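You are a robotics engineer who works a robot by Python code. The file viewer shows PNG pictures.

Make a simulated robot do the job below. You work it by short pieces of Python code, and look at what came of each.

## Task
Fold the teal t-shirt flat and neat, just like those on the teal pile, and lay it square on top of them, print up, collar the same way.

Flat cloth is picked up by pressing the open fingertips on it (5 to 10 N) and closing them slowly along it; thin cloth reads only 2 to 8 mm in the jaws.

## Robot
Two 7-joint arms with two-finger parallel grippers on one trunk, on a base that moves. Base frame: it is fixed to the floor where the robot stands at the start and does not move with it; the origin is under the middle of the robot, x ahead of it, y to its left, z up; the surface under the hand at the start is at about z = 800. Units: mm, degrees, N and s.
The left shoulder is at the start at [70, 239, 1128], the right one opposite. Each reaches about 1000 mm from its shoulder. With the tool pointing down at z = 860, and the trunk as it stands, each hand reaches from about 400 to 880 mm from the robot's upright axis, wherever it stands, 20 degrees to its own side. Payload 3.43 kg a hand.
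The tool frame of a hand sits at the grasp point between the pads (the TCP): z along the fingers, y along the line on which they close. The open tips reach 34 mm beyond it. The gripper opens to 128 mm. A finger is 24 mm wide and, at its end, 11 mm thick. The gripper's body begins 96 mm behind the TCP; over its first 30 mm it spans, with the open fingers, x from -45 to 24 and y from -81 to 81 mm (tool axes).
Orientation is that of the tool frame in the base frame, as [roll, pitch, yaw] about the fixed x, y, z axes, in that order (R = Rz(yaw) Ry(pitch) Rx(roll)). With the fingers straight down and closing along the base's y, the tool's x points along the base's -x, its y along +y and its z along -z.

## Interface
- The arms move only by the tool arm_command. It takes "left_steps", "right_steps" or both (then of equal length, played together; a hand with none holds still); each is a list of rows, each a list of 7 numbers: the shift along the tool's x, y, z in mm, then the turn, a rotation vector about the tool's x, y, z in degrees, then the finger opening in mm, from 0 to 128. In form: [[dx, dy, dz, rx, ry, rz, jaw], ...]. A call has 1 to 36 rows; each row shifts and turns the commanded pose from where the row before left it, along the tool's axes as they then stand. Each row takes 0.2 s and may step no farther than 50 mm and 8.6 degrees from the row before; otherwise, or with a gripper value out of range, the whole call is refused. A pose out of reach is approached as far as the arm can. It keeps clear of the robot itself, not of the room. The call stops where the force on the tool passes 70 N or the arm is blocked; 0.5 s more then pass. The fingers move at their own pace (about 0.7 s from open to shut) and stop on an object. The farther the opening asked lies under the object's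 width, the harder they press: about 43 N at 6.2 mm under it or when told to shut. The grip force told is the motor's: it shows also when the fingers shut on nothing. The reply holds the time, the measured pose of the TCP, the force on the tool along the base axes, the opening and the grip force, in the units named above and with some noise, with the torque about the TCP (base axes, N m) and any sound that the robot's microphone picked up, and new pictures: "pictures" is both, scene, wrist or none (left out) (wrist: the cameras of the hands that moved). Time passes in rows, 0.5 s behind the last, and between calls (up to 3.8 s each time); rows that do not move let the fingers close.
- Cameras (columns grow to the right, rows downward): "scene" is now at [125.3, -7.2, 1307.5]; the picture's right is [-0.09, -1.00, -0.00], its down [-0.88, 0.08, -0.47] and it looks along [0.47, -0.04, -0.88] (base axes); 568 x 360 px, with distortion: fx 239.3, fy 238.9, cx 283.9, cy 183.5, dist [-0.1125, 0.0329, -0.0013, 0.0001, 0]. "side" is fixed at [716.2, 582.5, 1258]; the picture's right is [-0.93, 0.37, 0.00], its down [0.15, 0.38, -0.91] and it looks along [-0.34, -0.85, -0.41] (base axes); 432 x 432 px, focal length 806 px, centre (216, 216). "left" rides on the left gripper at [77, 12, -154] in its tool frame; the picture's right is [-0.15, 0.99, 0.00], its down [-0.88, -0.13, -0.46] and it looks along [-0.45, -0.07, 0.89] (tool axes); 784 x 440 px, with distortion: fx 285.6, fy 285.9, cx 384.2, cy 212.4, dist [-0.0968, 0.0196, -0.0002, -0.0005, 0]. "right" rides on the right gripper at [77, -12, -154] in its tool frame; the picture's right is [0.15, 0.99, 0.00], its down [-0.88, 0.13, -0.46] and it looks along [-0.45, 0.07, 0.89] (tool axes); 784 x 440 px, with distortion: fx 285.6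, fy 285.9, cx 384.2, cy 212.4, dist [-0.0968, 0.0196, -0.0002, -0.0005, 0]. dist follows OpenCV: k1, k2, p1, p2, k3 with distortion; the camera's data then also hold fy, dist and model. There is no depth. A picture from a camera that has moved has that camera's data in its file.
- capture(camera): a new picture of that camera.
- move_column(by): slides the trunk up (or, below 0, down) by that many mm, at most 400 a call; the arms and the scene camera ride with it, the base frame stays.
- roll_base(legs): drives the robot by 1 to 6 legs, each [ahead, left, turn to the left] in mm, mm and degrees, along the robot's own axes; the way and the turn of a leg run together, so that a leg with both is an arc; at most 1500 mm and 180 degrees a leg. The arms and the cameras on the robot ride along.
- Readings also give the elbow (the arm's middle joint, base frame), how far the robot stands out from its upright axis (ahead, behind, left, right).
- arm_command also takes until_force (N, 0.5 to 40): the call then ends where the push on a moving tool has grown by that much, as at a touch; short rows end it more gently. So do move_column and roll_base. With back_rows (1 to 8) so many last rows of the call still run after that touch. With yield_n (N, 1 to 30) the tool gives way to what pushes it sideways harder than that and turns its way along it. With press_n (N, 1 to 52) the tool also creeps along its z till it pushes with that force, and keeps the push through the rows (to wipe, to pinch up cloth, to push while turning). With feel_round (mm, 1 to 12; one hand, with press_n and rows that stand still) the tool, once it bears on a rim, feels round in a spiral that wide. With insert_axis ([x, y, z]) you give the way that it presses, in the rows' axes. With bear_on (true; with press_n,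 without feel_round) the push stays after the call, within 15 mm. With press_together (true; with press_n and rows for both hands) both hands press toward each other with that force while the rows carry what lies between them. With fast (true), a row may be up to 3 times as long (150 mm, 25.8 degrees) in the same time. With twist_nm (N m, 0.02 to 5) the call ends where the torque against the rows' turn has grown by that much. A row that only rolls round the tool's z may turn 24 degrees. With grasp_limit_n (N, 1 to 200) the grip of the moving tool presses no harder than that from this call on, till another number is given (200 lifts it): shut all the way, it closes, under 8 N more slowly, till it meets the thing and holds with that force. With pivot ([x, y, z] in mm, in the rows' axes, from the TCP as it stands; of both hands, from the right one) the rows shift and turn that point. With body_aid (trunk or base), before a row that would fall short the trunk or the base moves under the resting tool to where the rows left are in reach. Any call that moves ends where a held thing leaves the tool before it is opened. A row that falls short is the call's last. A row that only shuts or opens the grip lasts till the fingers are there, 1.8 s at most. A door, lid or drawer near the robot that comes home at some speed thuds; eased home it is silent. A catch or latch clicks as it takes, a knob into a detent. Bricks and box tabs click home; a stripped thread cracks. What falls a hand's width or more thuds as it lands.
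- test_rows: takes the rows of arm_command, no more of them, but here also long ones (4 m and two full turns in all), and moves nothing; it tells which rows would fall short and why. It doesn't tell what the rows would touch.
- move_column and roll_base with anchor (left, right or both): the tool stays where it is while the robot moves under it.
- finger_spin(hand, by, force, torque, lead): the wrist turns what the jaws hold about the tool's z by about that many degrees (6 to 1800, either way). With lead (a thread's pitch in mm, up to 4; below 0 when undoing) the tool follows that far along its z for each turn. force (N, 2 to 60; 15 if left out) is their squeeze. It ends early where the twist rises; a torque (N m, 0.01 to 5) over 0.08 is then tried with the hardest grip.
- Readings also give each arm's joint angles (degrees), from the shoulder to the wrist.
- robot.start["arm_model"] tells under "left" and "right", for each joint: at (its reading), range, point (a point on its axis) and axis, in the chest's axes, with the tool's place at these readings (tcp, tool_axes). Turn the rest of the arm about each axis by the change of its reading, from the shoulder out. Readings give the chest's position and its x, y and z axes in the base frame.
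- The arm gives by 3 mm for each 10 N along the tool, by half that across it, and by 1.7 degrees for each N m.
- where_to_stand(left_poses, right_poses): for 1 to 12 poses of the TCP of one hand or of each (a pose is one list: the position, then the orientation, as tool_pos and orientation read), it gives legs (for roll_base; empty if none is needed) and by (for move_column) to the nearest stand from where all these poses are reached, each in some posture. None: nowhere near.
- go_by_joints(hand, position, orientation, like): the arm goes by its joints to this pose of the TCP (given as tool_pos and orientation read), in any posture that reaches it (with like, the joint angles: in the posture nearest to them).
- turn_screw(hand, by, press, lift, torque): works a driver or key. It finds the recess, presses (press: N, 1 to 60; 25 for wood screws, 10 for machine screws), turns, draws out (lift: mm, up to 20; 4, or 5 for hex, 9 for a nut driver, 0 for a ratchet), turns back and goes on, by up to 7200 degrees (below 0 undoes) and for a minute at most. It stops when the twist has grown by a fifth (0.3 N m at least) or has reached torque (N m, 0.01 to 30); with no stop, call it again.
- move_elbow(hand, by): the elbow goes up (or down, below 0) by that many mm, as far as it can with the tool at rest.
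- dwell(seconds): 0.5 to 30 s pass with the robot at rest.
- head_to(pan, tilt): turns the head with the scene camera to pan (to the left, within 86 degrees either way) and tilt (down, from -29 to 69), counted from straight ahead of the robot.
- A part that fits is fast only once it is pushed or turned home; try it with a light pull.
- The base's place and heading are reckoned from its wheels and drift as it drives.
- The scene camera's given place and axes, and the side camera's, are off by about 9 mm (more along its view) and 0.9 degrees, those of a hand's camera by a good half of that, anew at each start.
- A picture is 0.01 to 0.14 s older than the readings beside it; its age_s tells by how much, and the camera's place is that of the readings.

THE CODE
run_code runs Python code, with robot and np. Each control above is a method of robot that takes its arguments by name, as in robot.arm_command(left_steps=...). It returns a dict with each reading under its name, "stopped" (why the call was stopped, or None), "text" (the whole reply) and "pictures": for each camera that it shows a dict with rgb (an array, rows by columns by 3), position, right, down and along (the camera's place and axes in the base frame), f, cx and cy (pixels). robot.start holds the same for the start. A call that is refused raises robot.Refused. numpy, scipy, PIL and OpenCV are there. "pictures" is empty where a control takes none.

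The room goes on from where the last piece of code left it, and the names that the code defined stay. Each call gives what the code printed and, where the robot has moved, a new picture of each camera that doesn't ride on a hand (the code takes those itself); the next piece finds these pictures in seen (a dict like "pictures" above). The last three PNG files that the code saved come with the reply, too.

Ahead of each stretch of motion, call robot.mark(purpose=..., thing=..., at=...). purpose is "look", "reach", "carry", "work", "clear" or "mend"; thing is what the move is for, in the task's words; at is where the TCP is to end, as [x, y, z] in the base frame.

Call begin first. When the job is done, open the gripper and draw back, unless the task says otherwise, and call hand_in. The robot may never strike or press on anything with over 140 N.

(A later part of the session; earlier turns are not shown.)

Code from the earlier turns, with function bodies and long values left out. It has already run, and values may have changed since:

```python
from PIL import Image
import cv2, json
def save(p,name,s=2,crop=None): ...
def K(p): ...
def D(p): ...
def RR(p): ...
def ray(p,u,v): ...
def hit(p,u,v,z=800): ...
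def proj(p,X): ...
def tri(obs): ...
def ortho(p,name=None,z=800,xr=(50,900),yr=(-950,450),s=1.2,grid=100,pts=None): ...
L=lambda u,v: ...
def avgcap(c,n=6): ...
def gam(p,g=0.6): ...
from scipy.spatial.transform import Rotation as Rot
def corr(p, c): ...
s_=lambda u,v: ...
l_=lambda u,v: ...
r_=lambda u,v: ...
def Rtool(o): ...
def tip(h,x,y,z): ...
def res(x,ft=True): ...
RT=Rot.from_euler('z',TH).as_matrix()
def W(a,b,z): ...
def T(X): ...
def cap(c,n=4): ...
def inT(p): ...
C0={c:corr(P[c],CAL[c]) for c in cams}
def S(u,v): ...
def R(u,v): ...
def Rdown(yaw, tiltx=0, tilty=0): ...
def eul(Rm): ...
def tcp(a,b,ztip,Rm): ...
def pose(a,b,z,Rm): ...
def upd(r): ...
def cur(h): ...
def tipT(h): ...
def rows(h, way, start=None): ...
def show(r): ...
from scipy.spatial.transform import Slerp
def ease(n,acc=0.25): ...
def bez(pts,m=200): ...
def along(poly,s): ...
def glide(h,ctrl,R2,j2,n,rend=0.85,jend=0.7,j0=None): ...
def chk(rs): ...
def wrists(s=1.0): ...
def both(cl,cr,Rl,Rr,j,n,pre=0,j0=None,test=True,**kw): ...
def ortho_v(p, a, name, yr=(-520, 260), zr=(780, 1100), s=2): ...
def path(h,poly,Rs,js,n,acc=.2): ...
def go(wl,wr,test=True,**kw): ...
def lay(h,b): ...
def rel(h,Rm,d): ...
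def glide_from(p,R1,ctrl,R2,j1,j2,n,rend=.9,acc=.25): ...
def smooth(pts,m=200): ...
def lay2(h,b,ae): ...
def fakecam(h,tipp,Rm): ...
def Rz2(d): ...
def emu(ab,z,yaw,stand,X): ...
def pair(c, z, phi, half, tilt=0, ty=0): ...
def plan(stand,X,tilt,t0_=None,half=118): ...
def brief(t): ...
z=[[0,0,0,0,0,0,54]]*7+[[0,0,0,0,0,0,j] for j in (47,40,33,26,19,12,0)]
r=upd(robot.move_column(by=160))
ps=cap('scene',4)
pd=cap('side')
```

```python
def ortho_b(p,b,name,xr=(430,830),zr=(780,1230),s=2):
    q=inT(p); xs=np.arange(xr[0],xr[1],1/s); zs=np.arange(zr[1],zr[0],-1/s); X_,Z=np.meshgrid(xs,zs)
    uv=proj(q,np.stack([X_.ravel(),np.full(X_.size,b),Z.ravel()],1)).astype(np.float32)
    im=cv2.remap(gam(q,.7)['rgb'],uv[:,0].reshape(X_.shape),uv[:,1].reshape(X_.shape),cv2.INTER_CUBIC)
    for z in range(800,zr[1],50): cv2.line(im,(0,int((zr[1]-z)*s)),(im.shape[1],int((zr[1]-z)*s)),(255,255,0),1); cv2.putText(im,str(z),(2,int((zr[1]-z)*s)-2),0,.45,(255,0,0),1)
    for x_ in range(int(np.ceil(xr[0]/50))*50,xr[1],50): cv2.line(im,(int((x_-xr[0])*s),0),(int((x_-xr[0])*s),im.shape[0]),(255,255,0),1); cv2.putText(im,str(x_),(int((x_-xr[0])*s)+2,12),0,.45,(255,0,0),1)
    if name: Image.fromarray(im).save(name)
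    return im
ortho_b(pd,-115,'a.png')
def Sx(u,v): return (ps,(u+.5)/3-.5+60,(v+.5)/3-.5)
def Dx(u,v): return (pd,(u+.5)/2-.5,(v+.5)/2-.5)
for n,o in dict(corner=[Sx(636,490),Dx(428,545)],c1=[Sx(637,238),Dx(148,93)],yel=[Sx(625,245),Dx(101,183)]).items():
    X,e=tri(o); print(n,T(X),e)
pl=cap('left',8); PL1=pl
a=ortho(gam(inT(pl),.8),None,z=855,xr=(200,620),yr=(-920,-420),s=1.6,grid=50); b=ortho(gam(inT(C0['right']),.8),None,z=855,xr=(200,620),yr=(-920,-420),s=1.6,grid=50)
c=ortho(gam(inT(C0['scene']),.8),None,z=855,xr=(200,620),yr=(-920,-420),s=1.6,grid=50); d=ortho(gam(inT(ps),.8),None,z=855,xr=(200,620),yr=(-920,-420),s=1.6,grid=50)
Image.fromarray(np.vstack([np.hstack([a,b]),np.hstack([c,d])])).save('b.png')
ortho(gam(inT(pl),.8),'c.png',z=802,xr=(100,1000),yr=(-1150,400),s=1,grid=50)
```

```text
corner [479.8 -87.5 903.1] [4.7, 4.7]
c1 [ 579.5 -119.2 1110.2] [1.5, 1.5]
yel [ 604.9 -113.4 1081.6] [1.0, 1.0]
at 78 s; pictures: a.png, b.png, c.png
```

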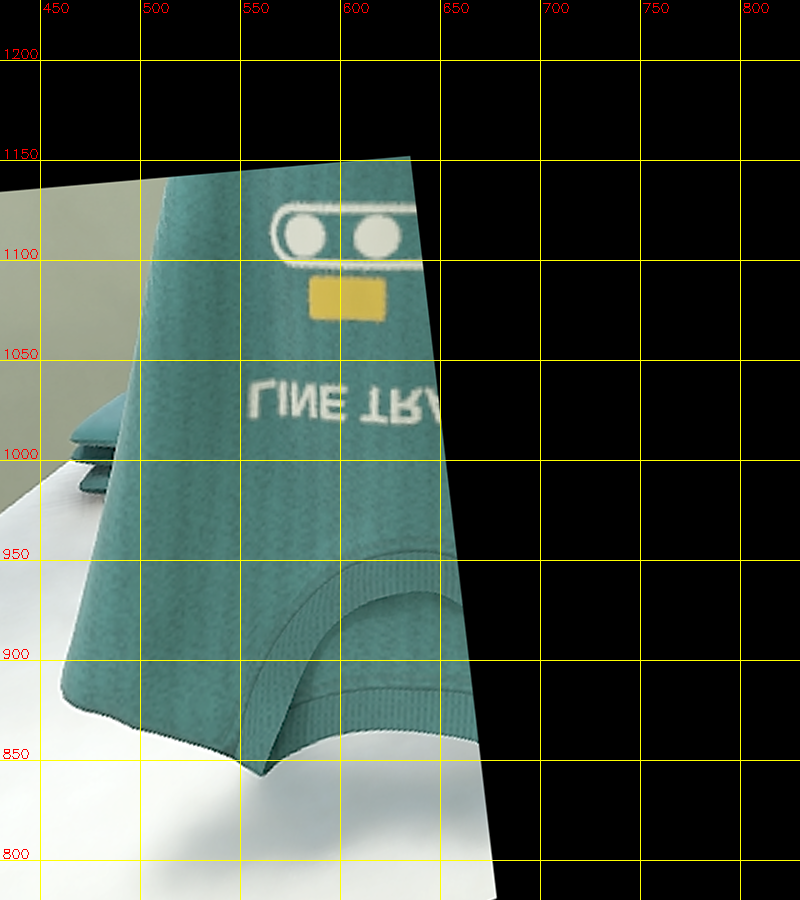

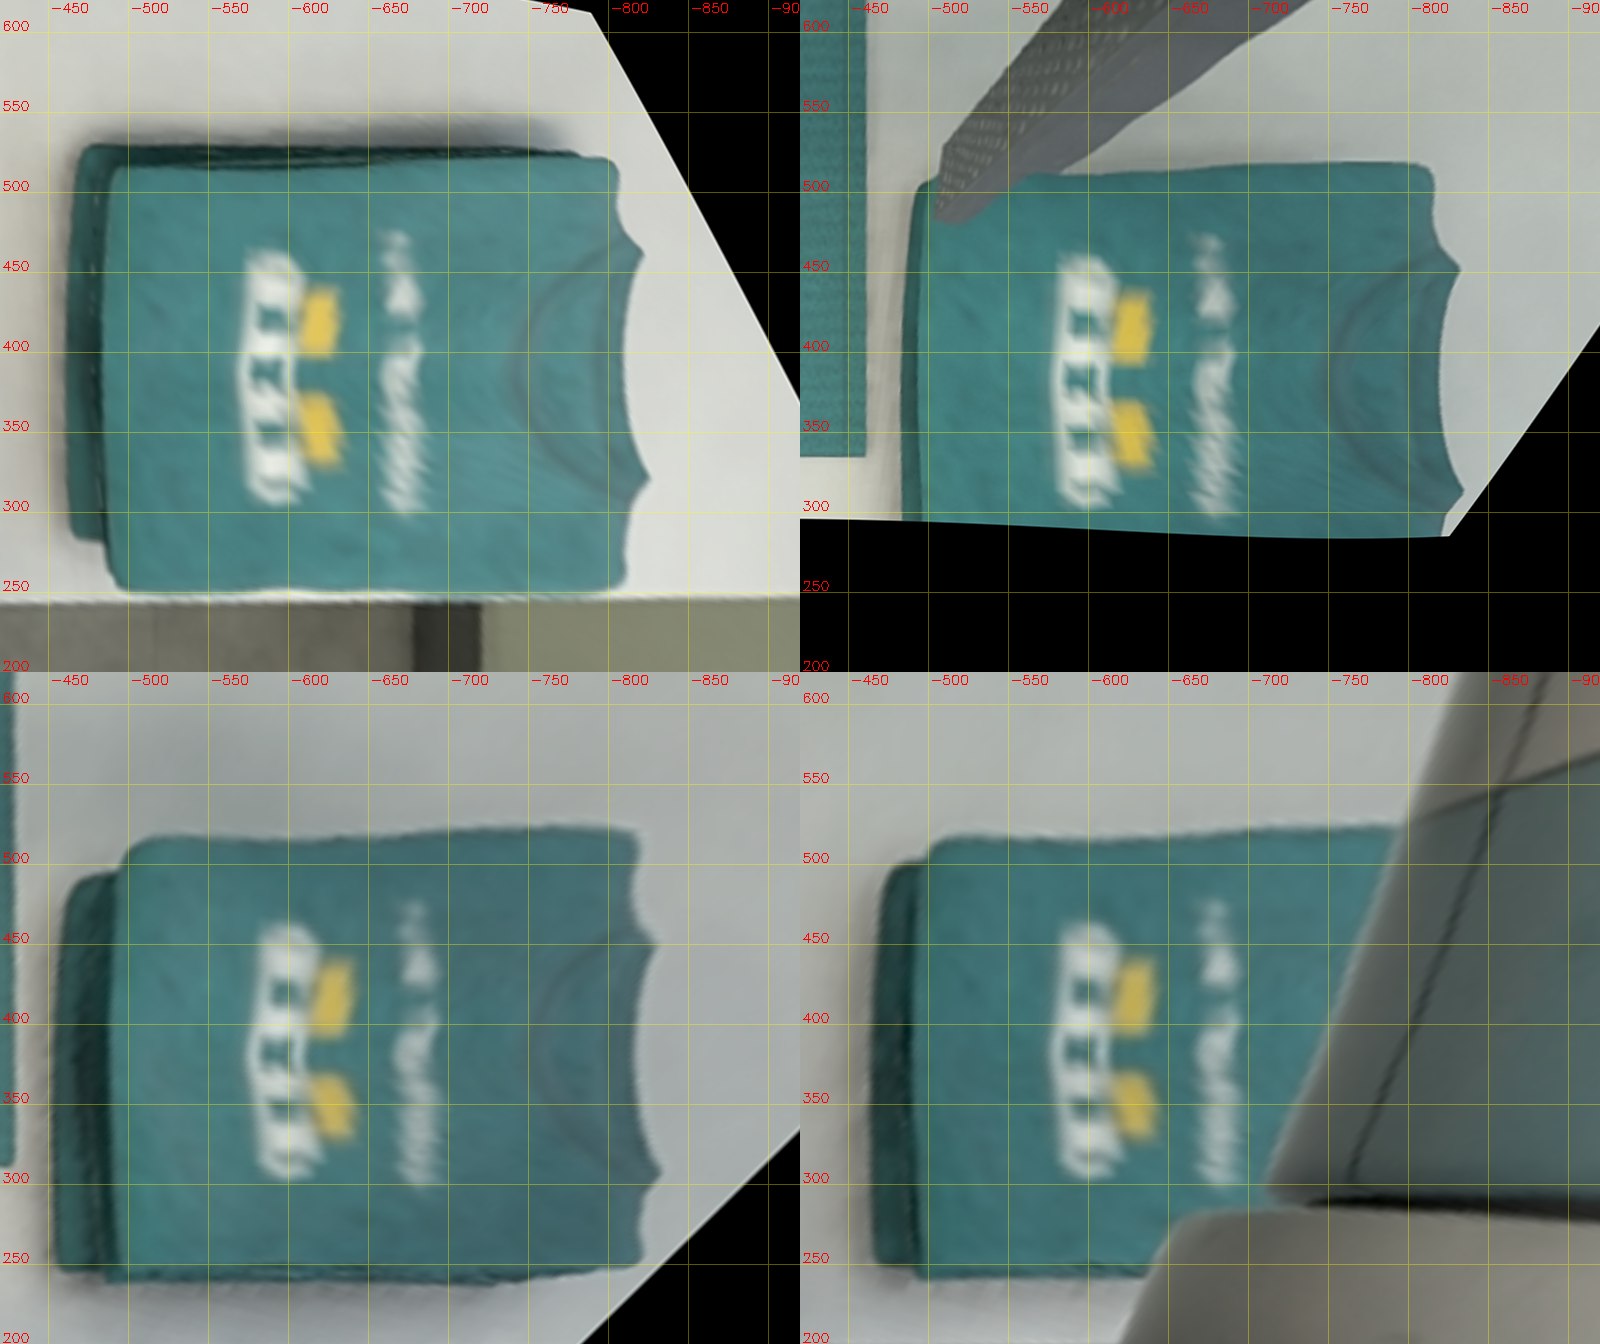

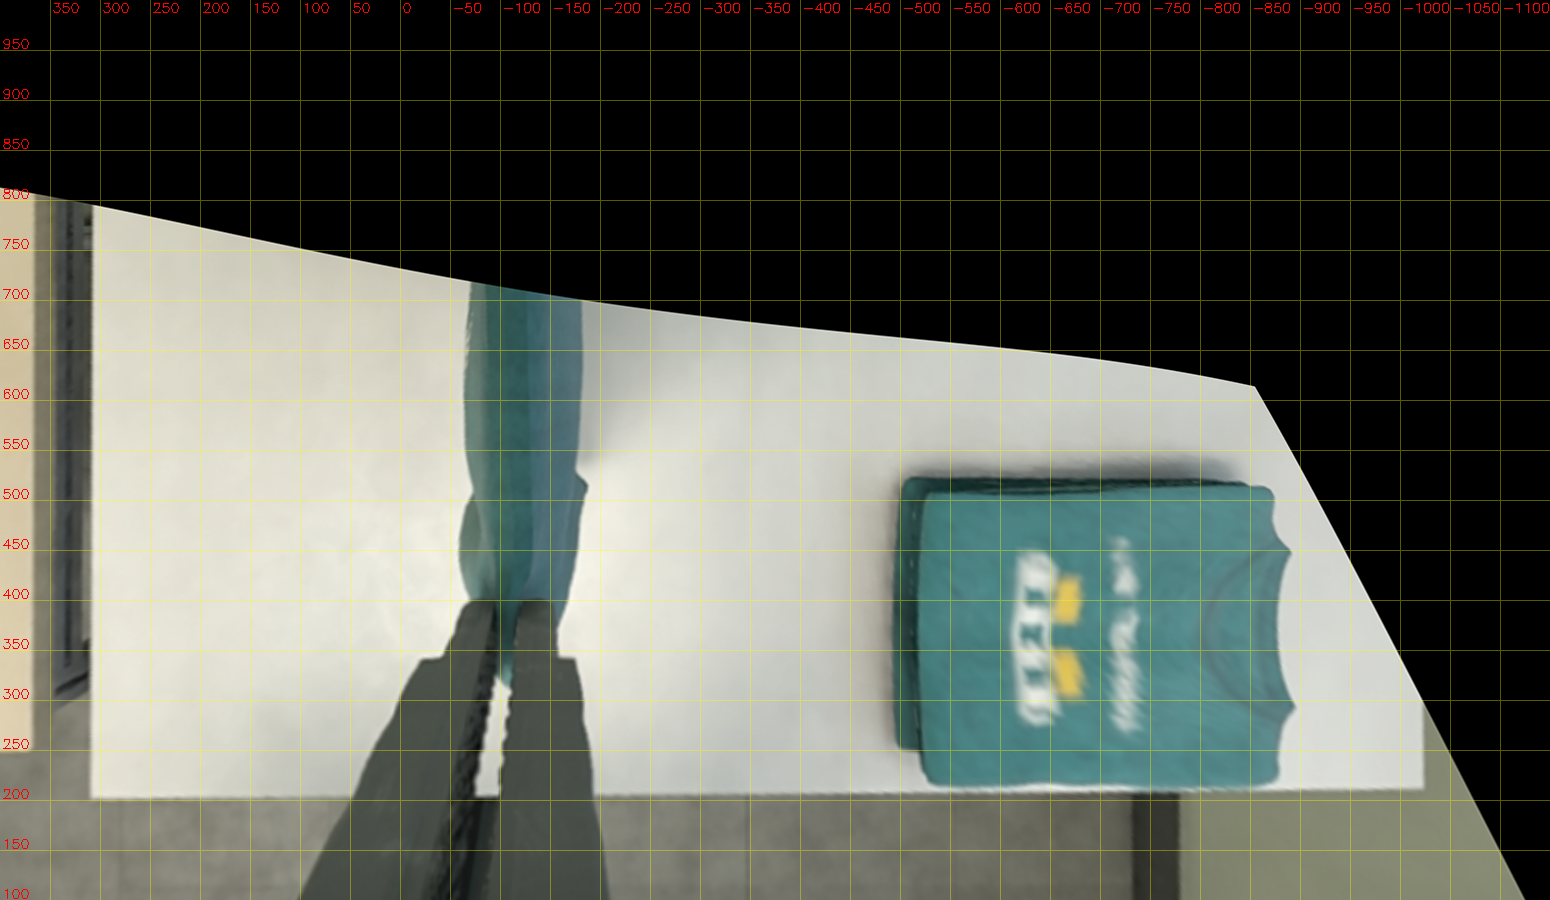

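```python
ps=cap('scene',10); pr=cap('right',4); pd=cap('side',4)
save(gam(ps,.55),'a.png',8,(230,0,330,180))
save(gam(pr,.6),'b.png',5,(300,0,480,230)); 
save(gam(pl,.6),'c.png',5,(300,0,480,230))
for n,(u,v),z in [('far shoulder',(585,295),880),('far collar',(600,350),843),('near sh',(648,498),880),('near hem',(705,472),872)]:
    print(n,T(hit(*Sx(u,v),z=z)))
print('far hem',T(hit(pr,480/1.4,164/1.4,872)),'near hem',T(hit(pl,575/1.4,152/1.4,872)))
```

```text
far shoulder [777.2 -94.3 880. ]
far collar [722.6 -98.9 843. ]
near sh [ 486.8 -102.7  880. ]
near hem [ 508.4 -166.7  872. ]
far hem [ 763.6 -209.   872. ] near hem [ 527.5 -180.7  872. ]
at 78 s; pictures: a.png, b.png, c.png
```

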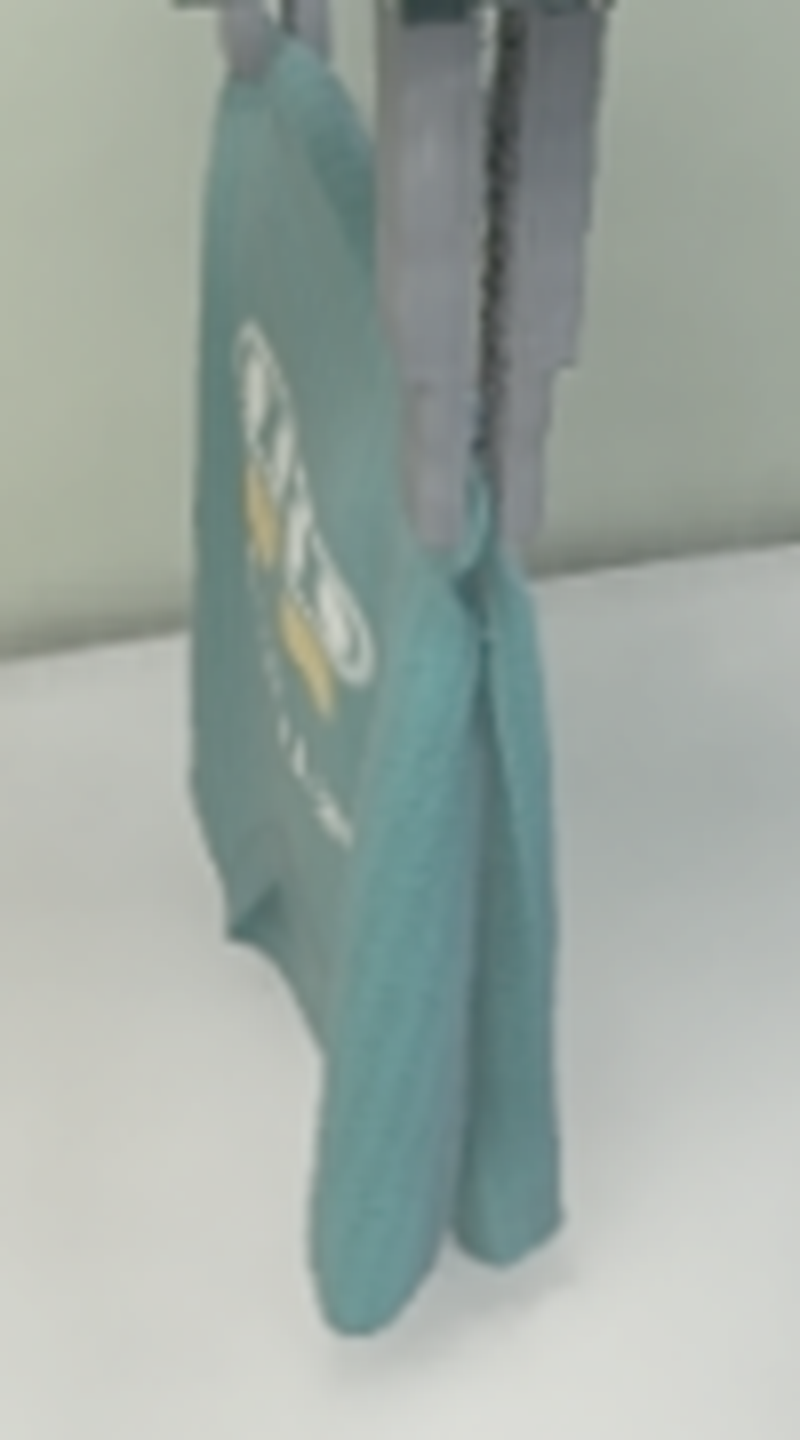

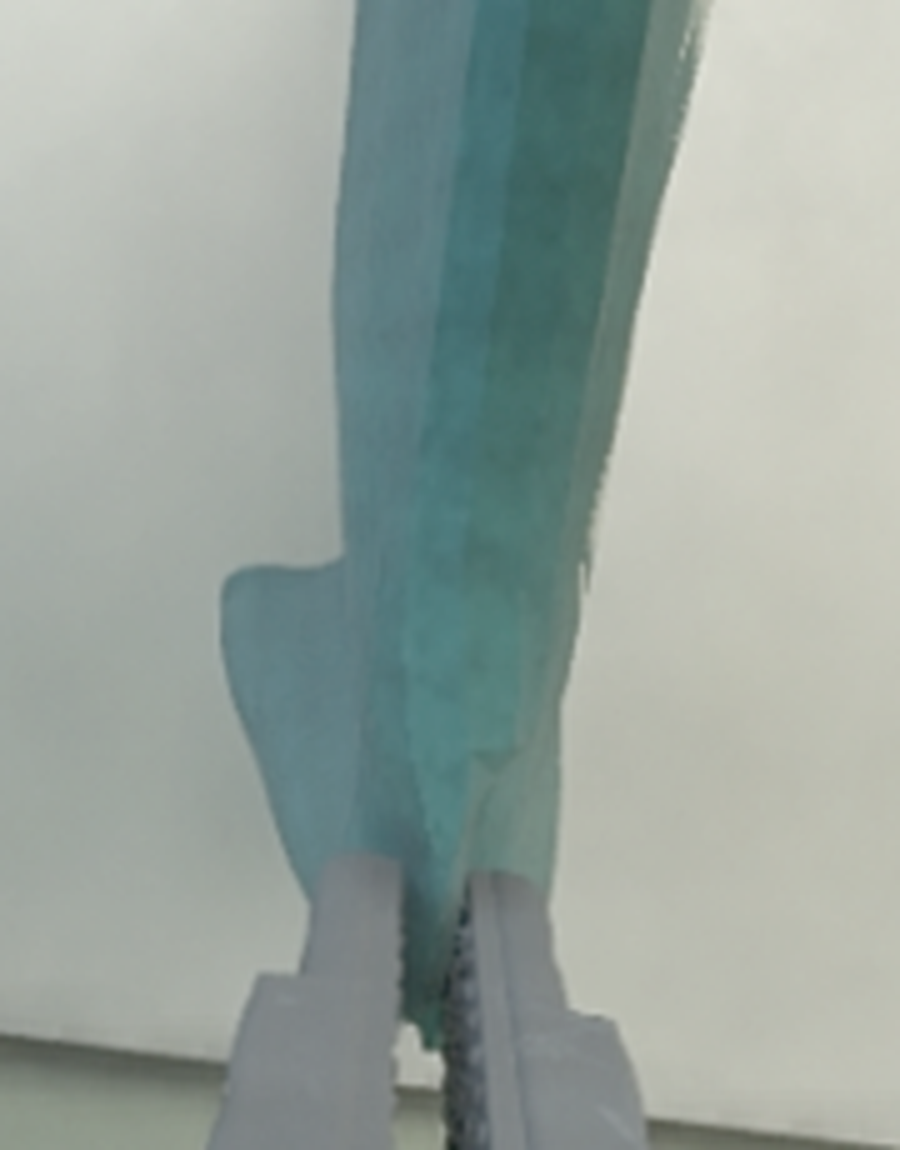

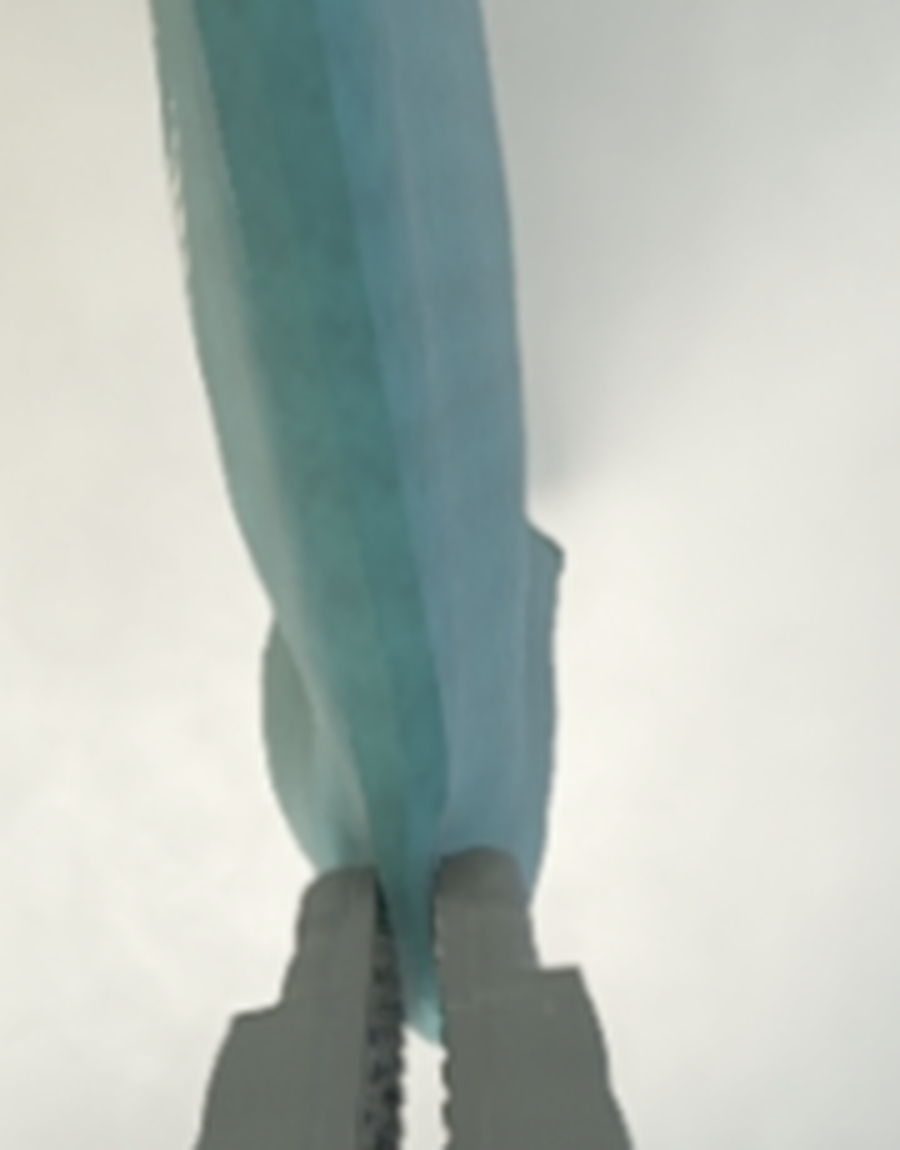

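```python
robot.mark(purpose='mend',thing='teal t-shirt, swing the flared near flap back in',at=tcp(522,-140,1186,Rdown(180,0,25)).tolist())
def about(h,R2,n,d=11,shift=(0,0,0),j=0):
    p0=tipT(h); R1=cur(h)[1]; piv=p0-d*(RT.T@R1[:,2]); sl=Slerp([0,1],Rot.from_matrix([R1,R2])); out=[]
    for s in ease(n):
        Rm=sl(min(s,1)).as_matrix(); out.append((piv+np.array(shift)*s+d*(RT.T@Rm[:,2]),Rm,j))
    return out
PD0=pd; PS_0=ps
rl=rows('left',about('left',Rdown(180,0,25),8,shift=(0,0,2))); print(chk(rl),robot.test_rows(left_steps=rl)['text'])
r=upd(robot.arm_command(left_steps=rl)); show(r)
pd=cap('side'); ps=cap('scene',6)
Image.fromarray(np.hstack([ortho_b(PD0,-105,None),ortho_b(pd,-105,None)])).save('a.png')
Image.fromarray(np.hstack([gam(PS_0,.55)['rgb'][0:180,230:330],gam(ps,.55)['rgb'][0:180,230:330]])).resize((1200,1080),Image.LANCZOS).save('b.png')
```

```text
(8, np.float64(1.7), np.float64(4.2)) every row is in reach
t 79.6 stopped None
left tip [ 523.7 -140.1 1187.8] ori [-179.9, -25.1, 8.3] F [1.1, -0.6, -1.2] w 6.8 18.1 q [121.3, 5.6, -98.7, 110.5, -86.1, 83.7, 111.6] elb [440.0, 249.0, 1506.0]
right tip [ 755.6 -141.1 1184.3] ori [179.9, -0.2, -171.8] F [-1.0, 0.2, -1.0] w 7.8 30.9 q [106.5, 1.0, -98.3, 39.7, -73.3, 97.6, -149.6] elb [483.0, -215.0, 1404.0]
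[6.4, -0.2, 1286.5] [1.9, -0.6, -0.1] [820.0, 300.0, 320.0, 300.0]
at 80 s; pictures: scene, side, a.png, b.png
```

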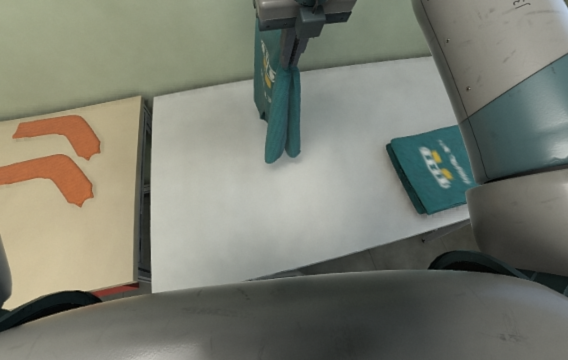

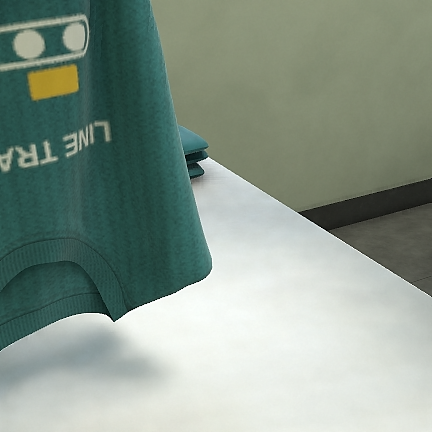

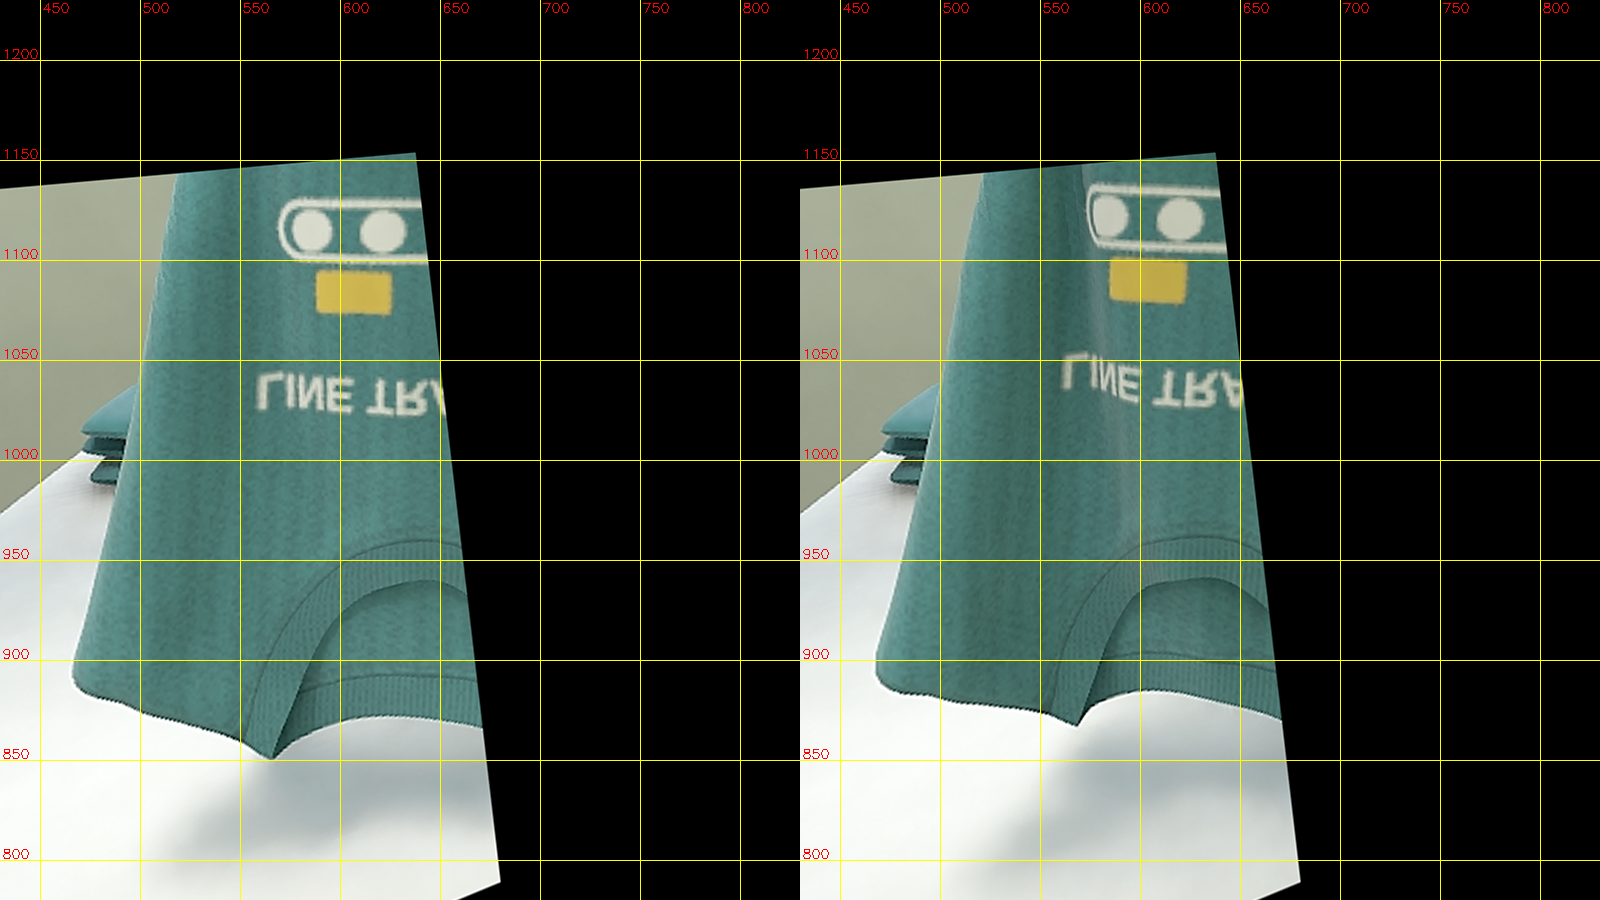

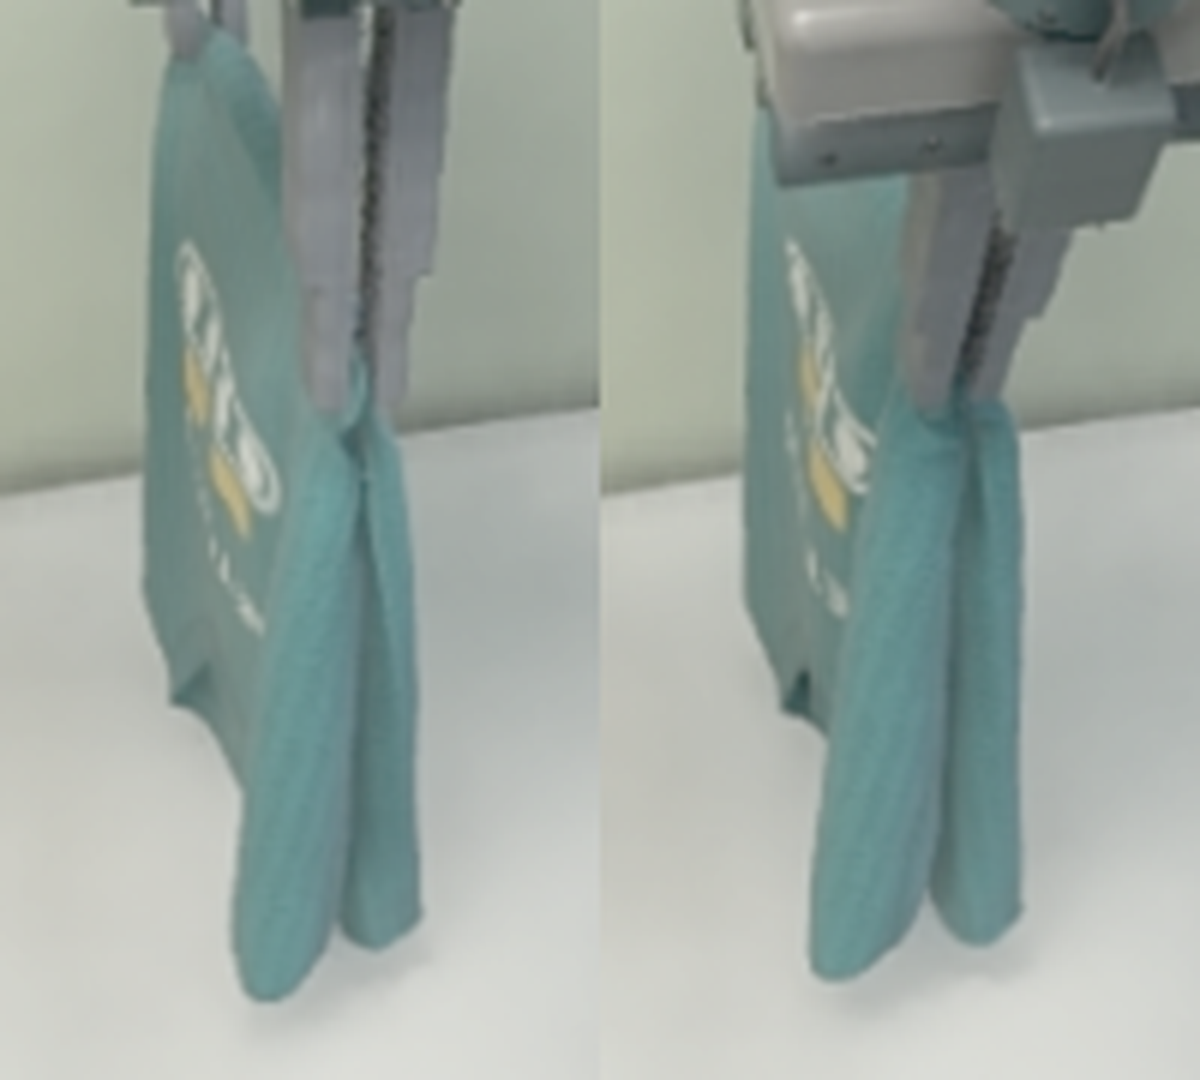

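```python
STAND=(-70,-320,-35)
q,yend=emu((383,-870),1245,-180,STAND,0); print(q,yend)
def pair2(c,z,phi,half,tilt,tyl=0,d=11):
    # c,z: the middle between the two pinches (d mm up from the fingertips)
    u=np.array([np.cos(np.radians(phi)),np.sin(np.radians(phi))]); c=np.array(c,float)
    Rl,Rr=Rdown(phi+180,-tilt,tyl),Rdown(phi,tilt,0)
    return (np.r_[c-half*u,z]+d*(RT.T@Rl[:,2]),Rl,0),(np.r_[c+half*u,z]+d*(RT.T@Rr[:,2]),Rr,0)
def piv(h,d=11): return tipT(h)-d*(RT.T@cur(h)[1][:,2])
c0=(piv('left')+piv('right'))/2; print(c0,np.linalg.norm(piv('left')-piv('right')))
def turn(s):
    sm=lambda x_: (lambda t:t*t*(3-2*t))(np.clip(x_,0,1))
    return pair2(c0[:2]+(q[:2]-c0[:2])*sm((s-.15)/.85)+np.array([-50,0])*np.sin(np.pi*s),c0[2]+(1256-c0[2])*sm(s*2),yend*s,119,-30*sm((s-.4)/.6),25*(1-sm(s*2.5)))
w=[turn(s) for s in ease(36,.2)]
rl,rr=rows('left',[a for a,b in w]),rows('right',[b for a,b in w]); print(chk(rl),chk(rr)); print(robot.test_rows(left_steps=rl,right_steps=rr)['text'])
```

```text
[ 653.7 -288.5 1245. ] -153.28089617757868
[ 637.3 -140.6 1196.5] 236.64663288710096
(36, np.float64(18.1), np.float64(6.2)) (36, np.float64(17.8), np.float64(5.9))
every row is in reach
at 80 s; pictures: scene, side
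```

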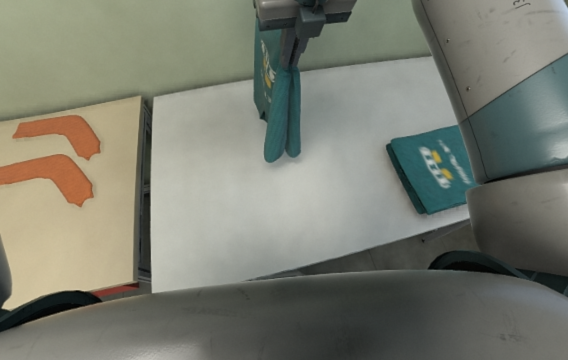

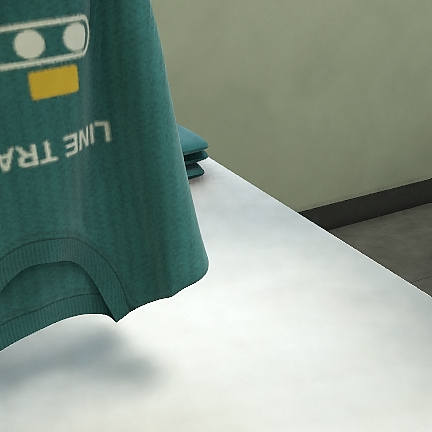

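```python
pd=cap('side'); ps=cap('scene',6)
Image.fromarray(np.hstack([ortho_b(PD0,-105,None),ortho_b(pd,-105,None)])).save('a.png')
Image.fromarray(np.hstack([gam(PS_0,.55)['rgb'][0:180,230:330],gam(ps,.55)['rgb'][0:180,230:330]])).resize((1200,1080),Image.LANCZOS).save('b.png')
print(robot.capture(camera='side').get('time'))
```

```text
None
at 80 s; pictures: a.png, b.png
```

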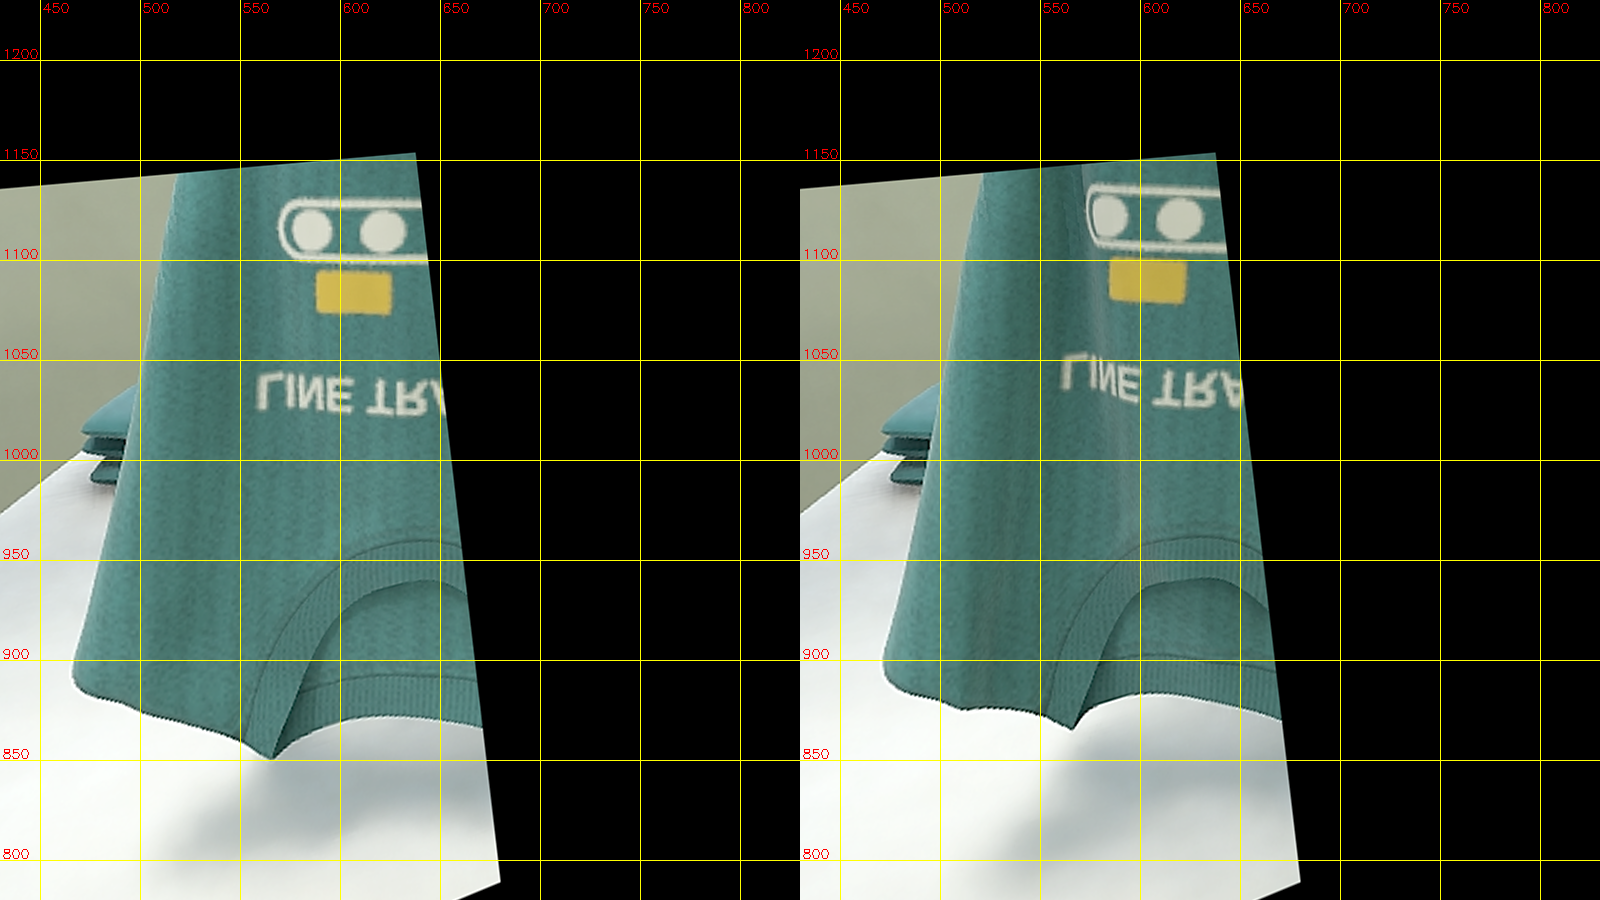

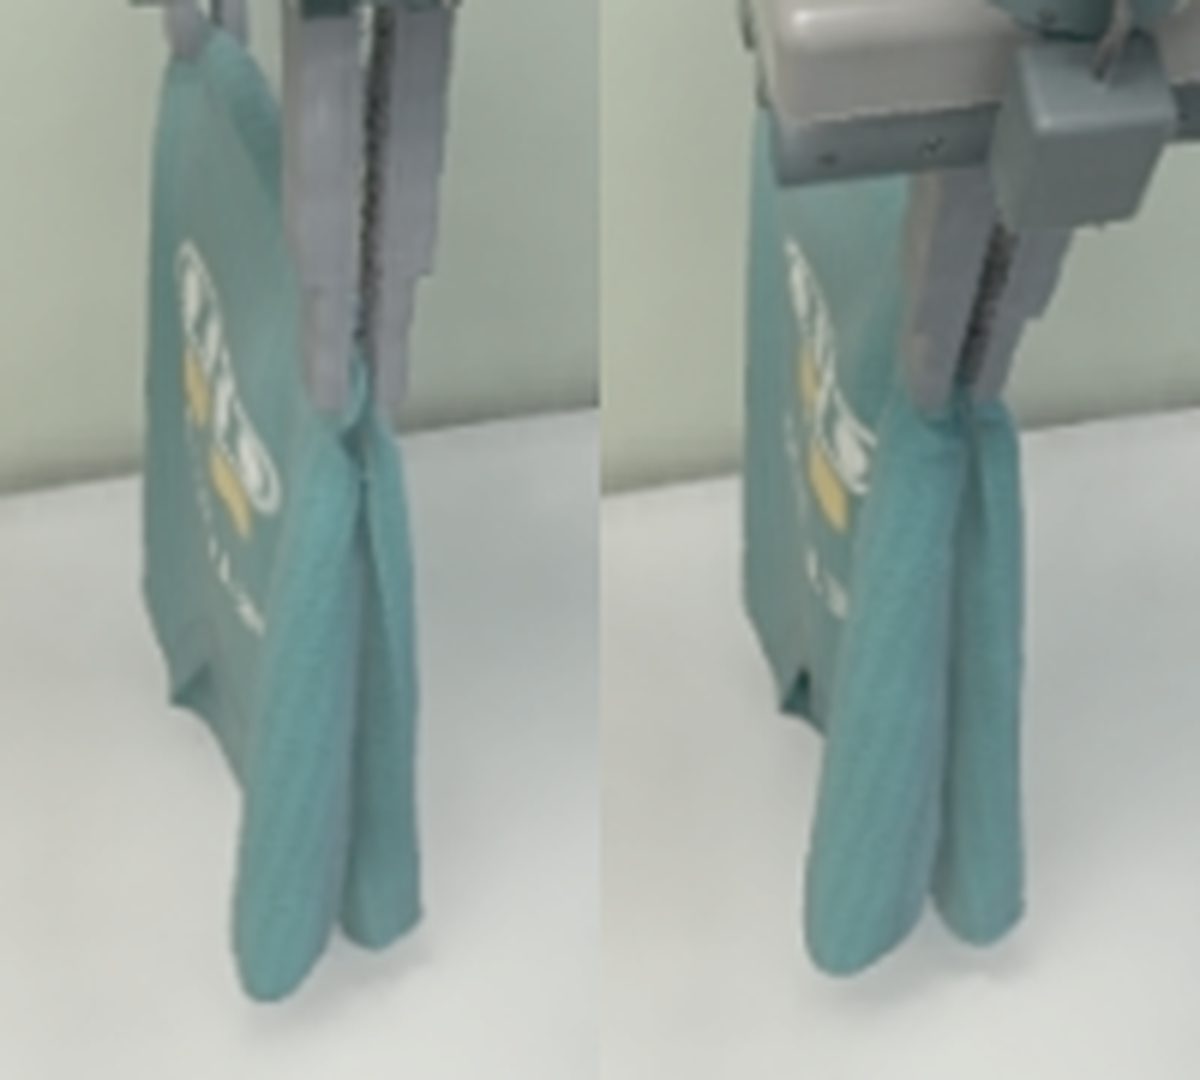

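```python
w=[turn(.6*s) for s in ease(23,.25)]
robot.mark(purpose='carry',thing='folded teal t-shirt, half turn so the collar will lie like the pile',at=tcp(*w[-1][0][0],w[-1][0][1]).tolist())
r=go([a for a,b in w],[b for a,b in w])
```

```text
(23, np.float64(12.9), np.float64(6.2)) (23, np.float64(17.8), np.float64(5.5))
t 86.3 stopped None
left tip [ 603.1 -101.7 1245. ] ori [-172.4, 0.1, -83.6] F [0.5, 0.1, -1.2] w 6.5 15.3 q [112.0, 12.1, -86.3, 86.4, -76.7, 98.2, -8.0] elb [464.0, 297.0, 1450.0]
right tip [ 595.3 -339.3 1245.2] ori [172.1, -0.1, 96.4] F [-0.1, 0.5, -0.4] w 6.8 26.4 q [123.5, 41.0, -105.5, 94.5, -70.5, 89.5, -45.3] elb [362.0, -496.0, 1471.0]
[5.9, -1.3, 1288.0] [1.9, -0.6, -0.1] [690.0, 300.0, 360.0, 580.0]
at 86 s; pictures: scene, side
```

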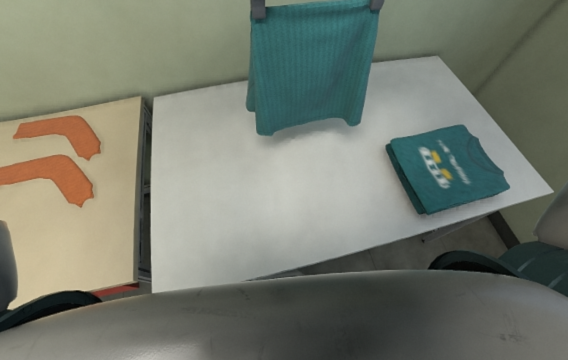

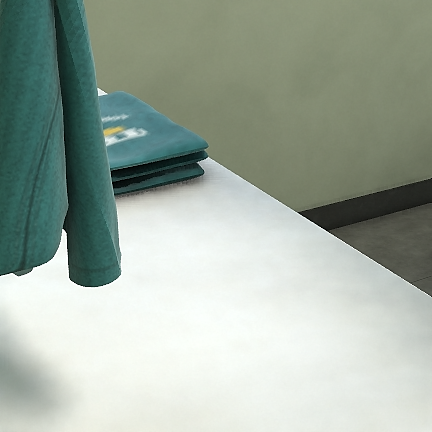

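```python
def ortho_p(p,off=0,wr=(-220,220),zr=(820,1290),s=2,g=.6):
    q_=inT(p); A,B=piv('left'),piv('right'); c=(A+B)/2; u=B-A; u[2]=0; u/=np.linalg.norm(u); n=np.array([-u[1],u[0],0])
    ws=np.arange(wr[0],wr[1],1/s); zs=np.arange(zr[1],zr[0],-1/s); W_,Z=np.meshgrid(ws,zs)
    X_=np.array([c[0],c[1],0])+n*off+W_.ravel()[:,None]*u+Z.ravel()[:,None]*np.array([0,0,1.])
    uv=proj(q_,X_).astype(np.float32)
    im=cv2.remap(gam(q_,g)['rgb'],uv[:,0].reshape(W_.shape),uv[:,1].reshape(W_.shape),cv2.INTER_CUBIC)
    for z in range(850,zr[1],50): cv2.line(im,(0,int((zr[1]-z)*s)),(im.shape[1],int((zr[1]-z)*s)),(255,255,0),1); cv2.putText(im,str(z),(2,int((zr[1]-z)*s)-2),0,.45,(255,0,0),1)
    for x_ in range(-200,201,50): cv2.line(im,(int((x_-wr[0])*s),0),(int((x_-wr[0])*s),im.shape[0]),(255,255,0),1); cv2.putText(im,str(x_),(int((x_-wr[0])*s)+2,12),0,.45,(255,0,0),1)
    return im
pd=cap('side'); ps=cap('scene',8)
Image.fromarray(np.hstack([ortho_p(ps,-25),ortho_p(pd,25)])).save('a.png'); save(gam(ps,.55),'b.png',6,(180,0,400,180))
```

```text
at 87 s; pictures: a.png, b.png
```

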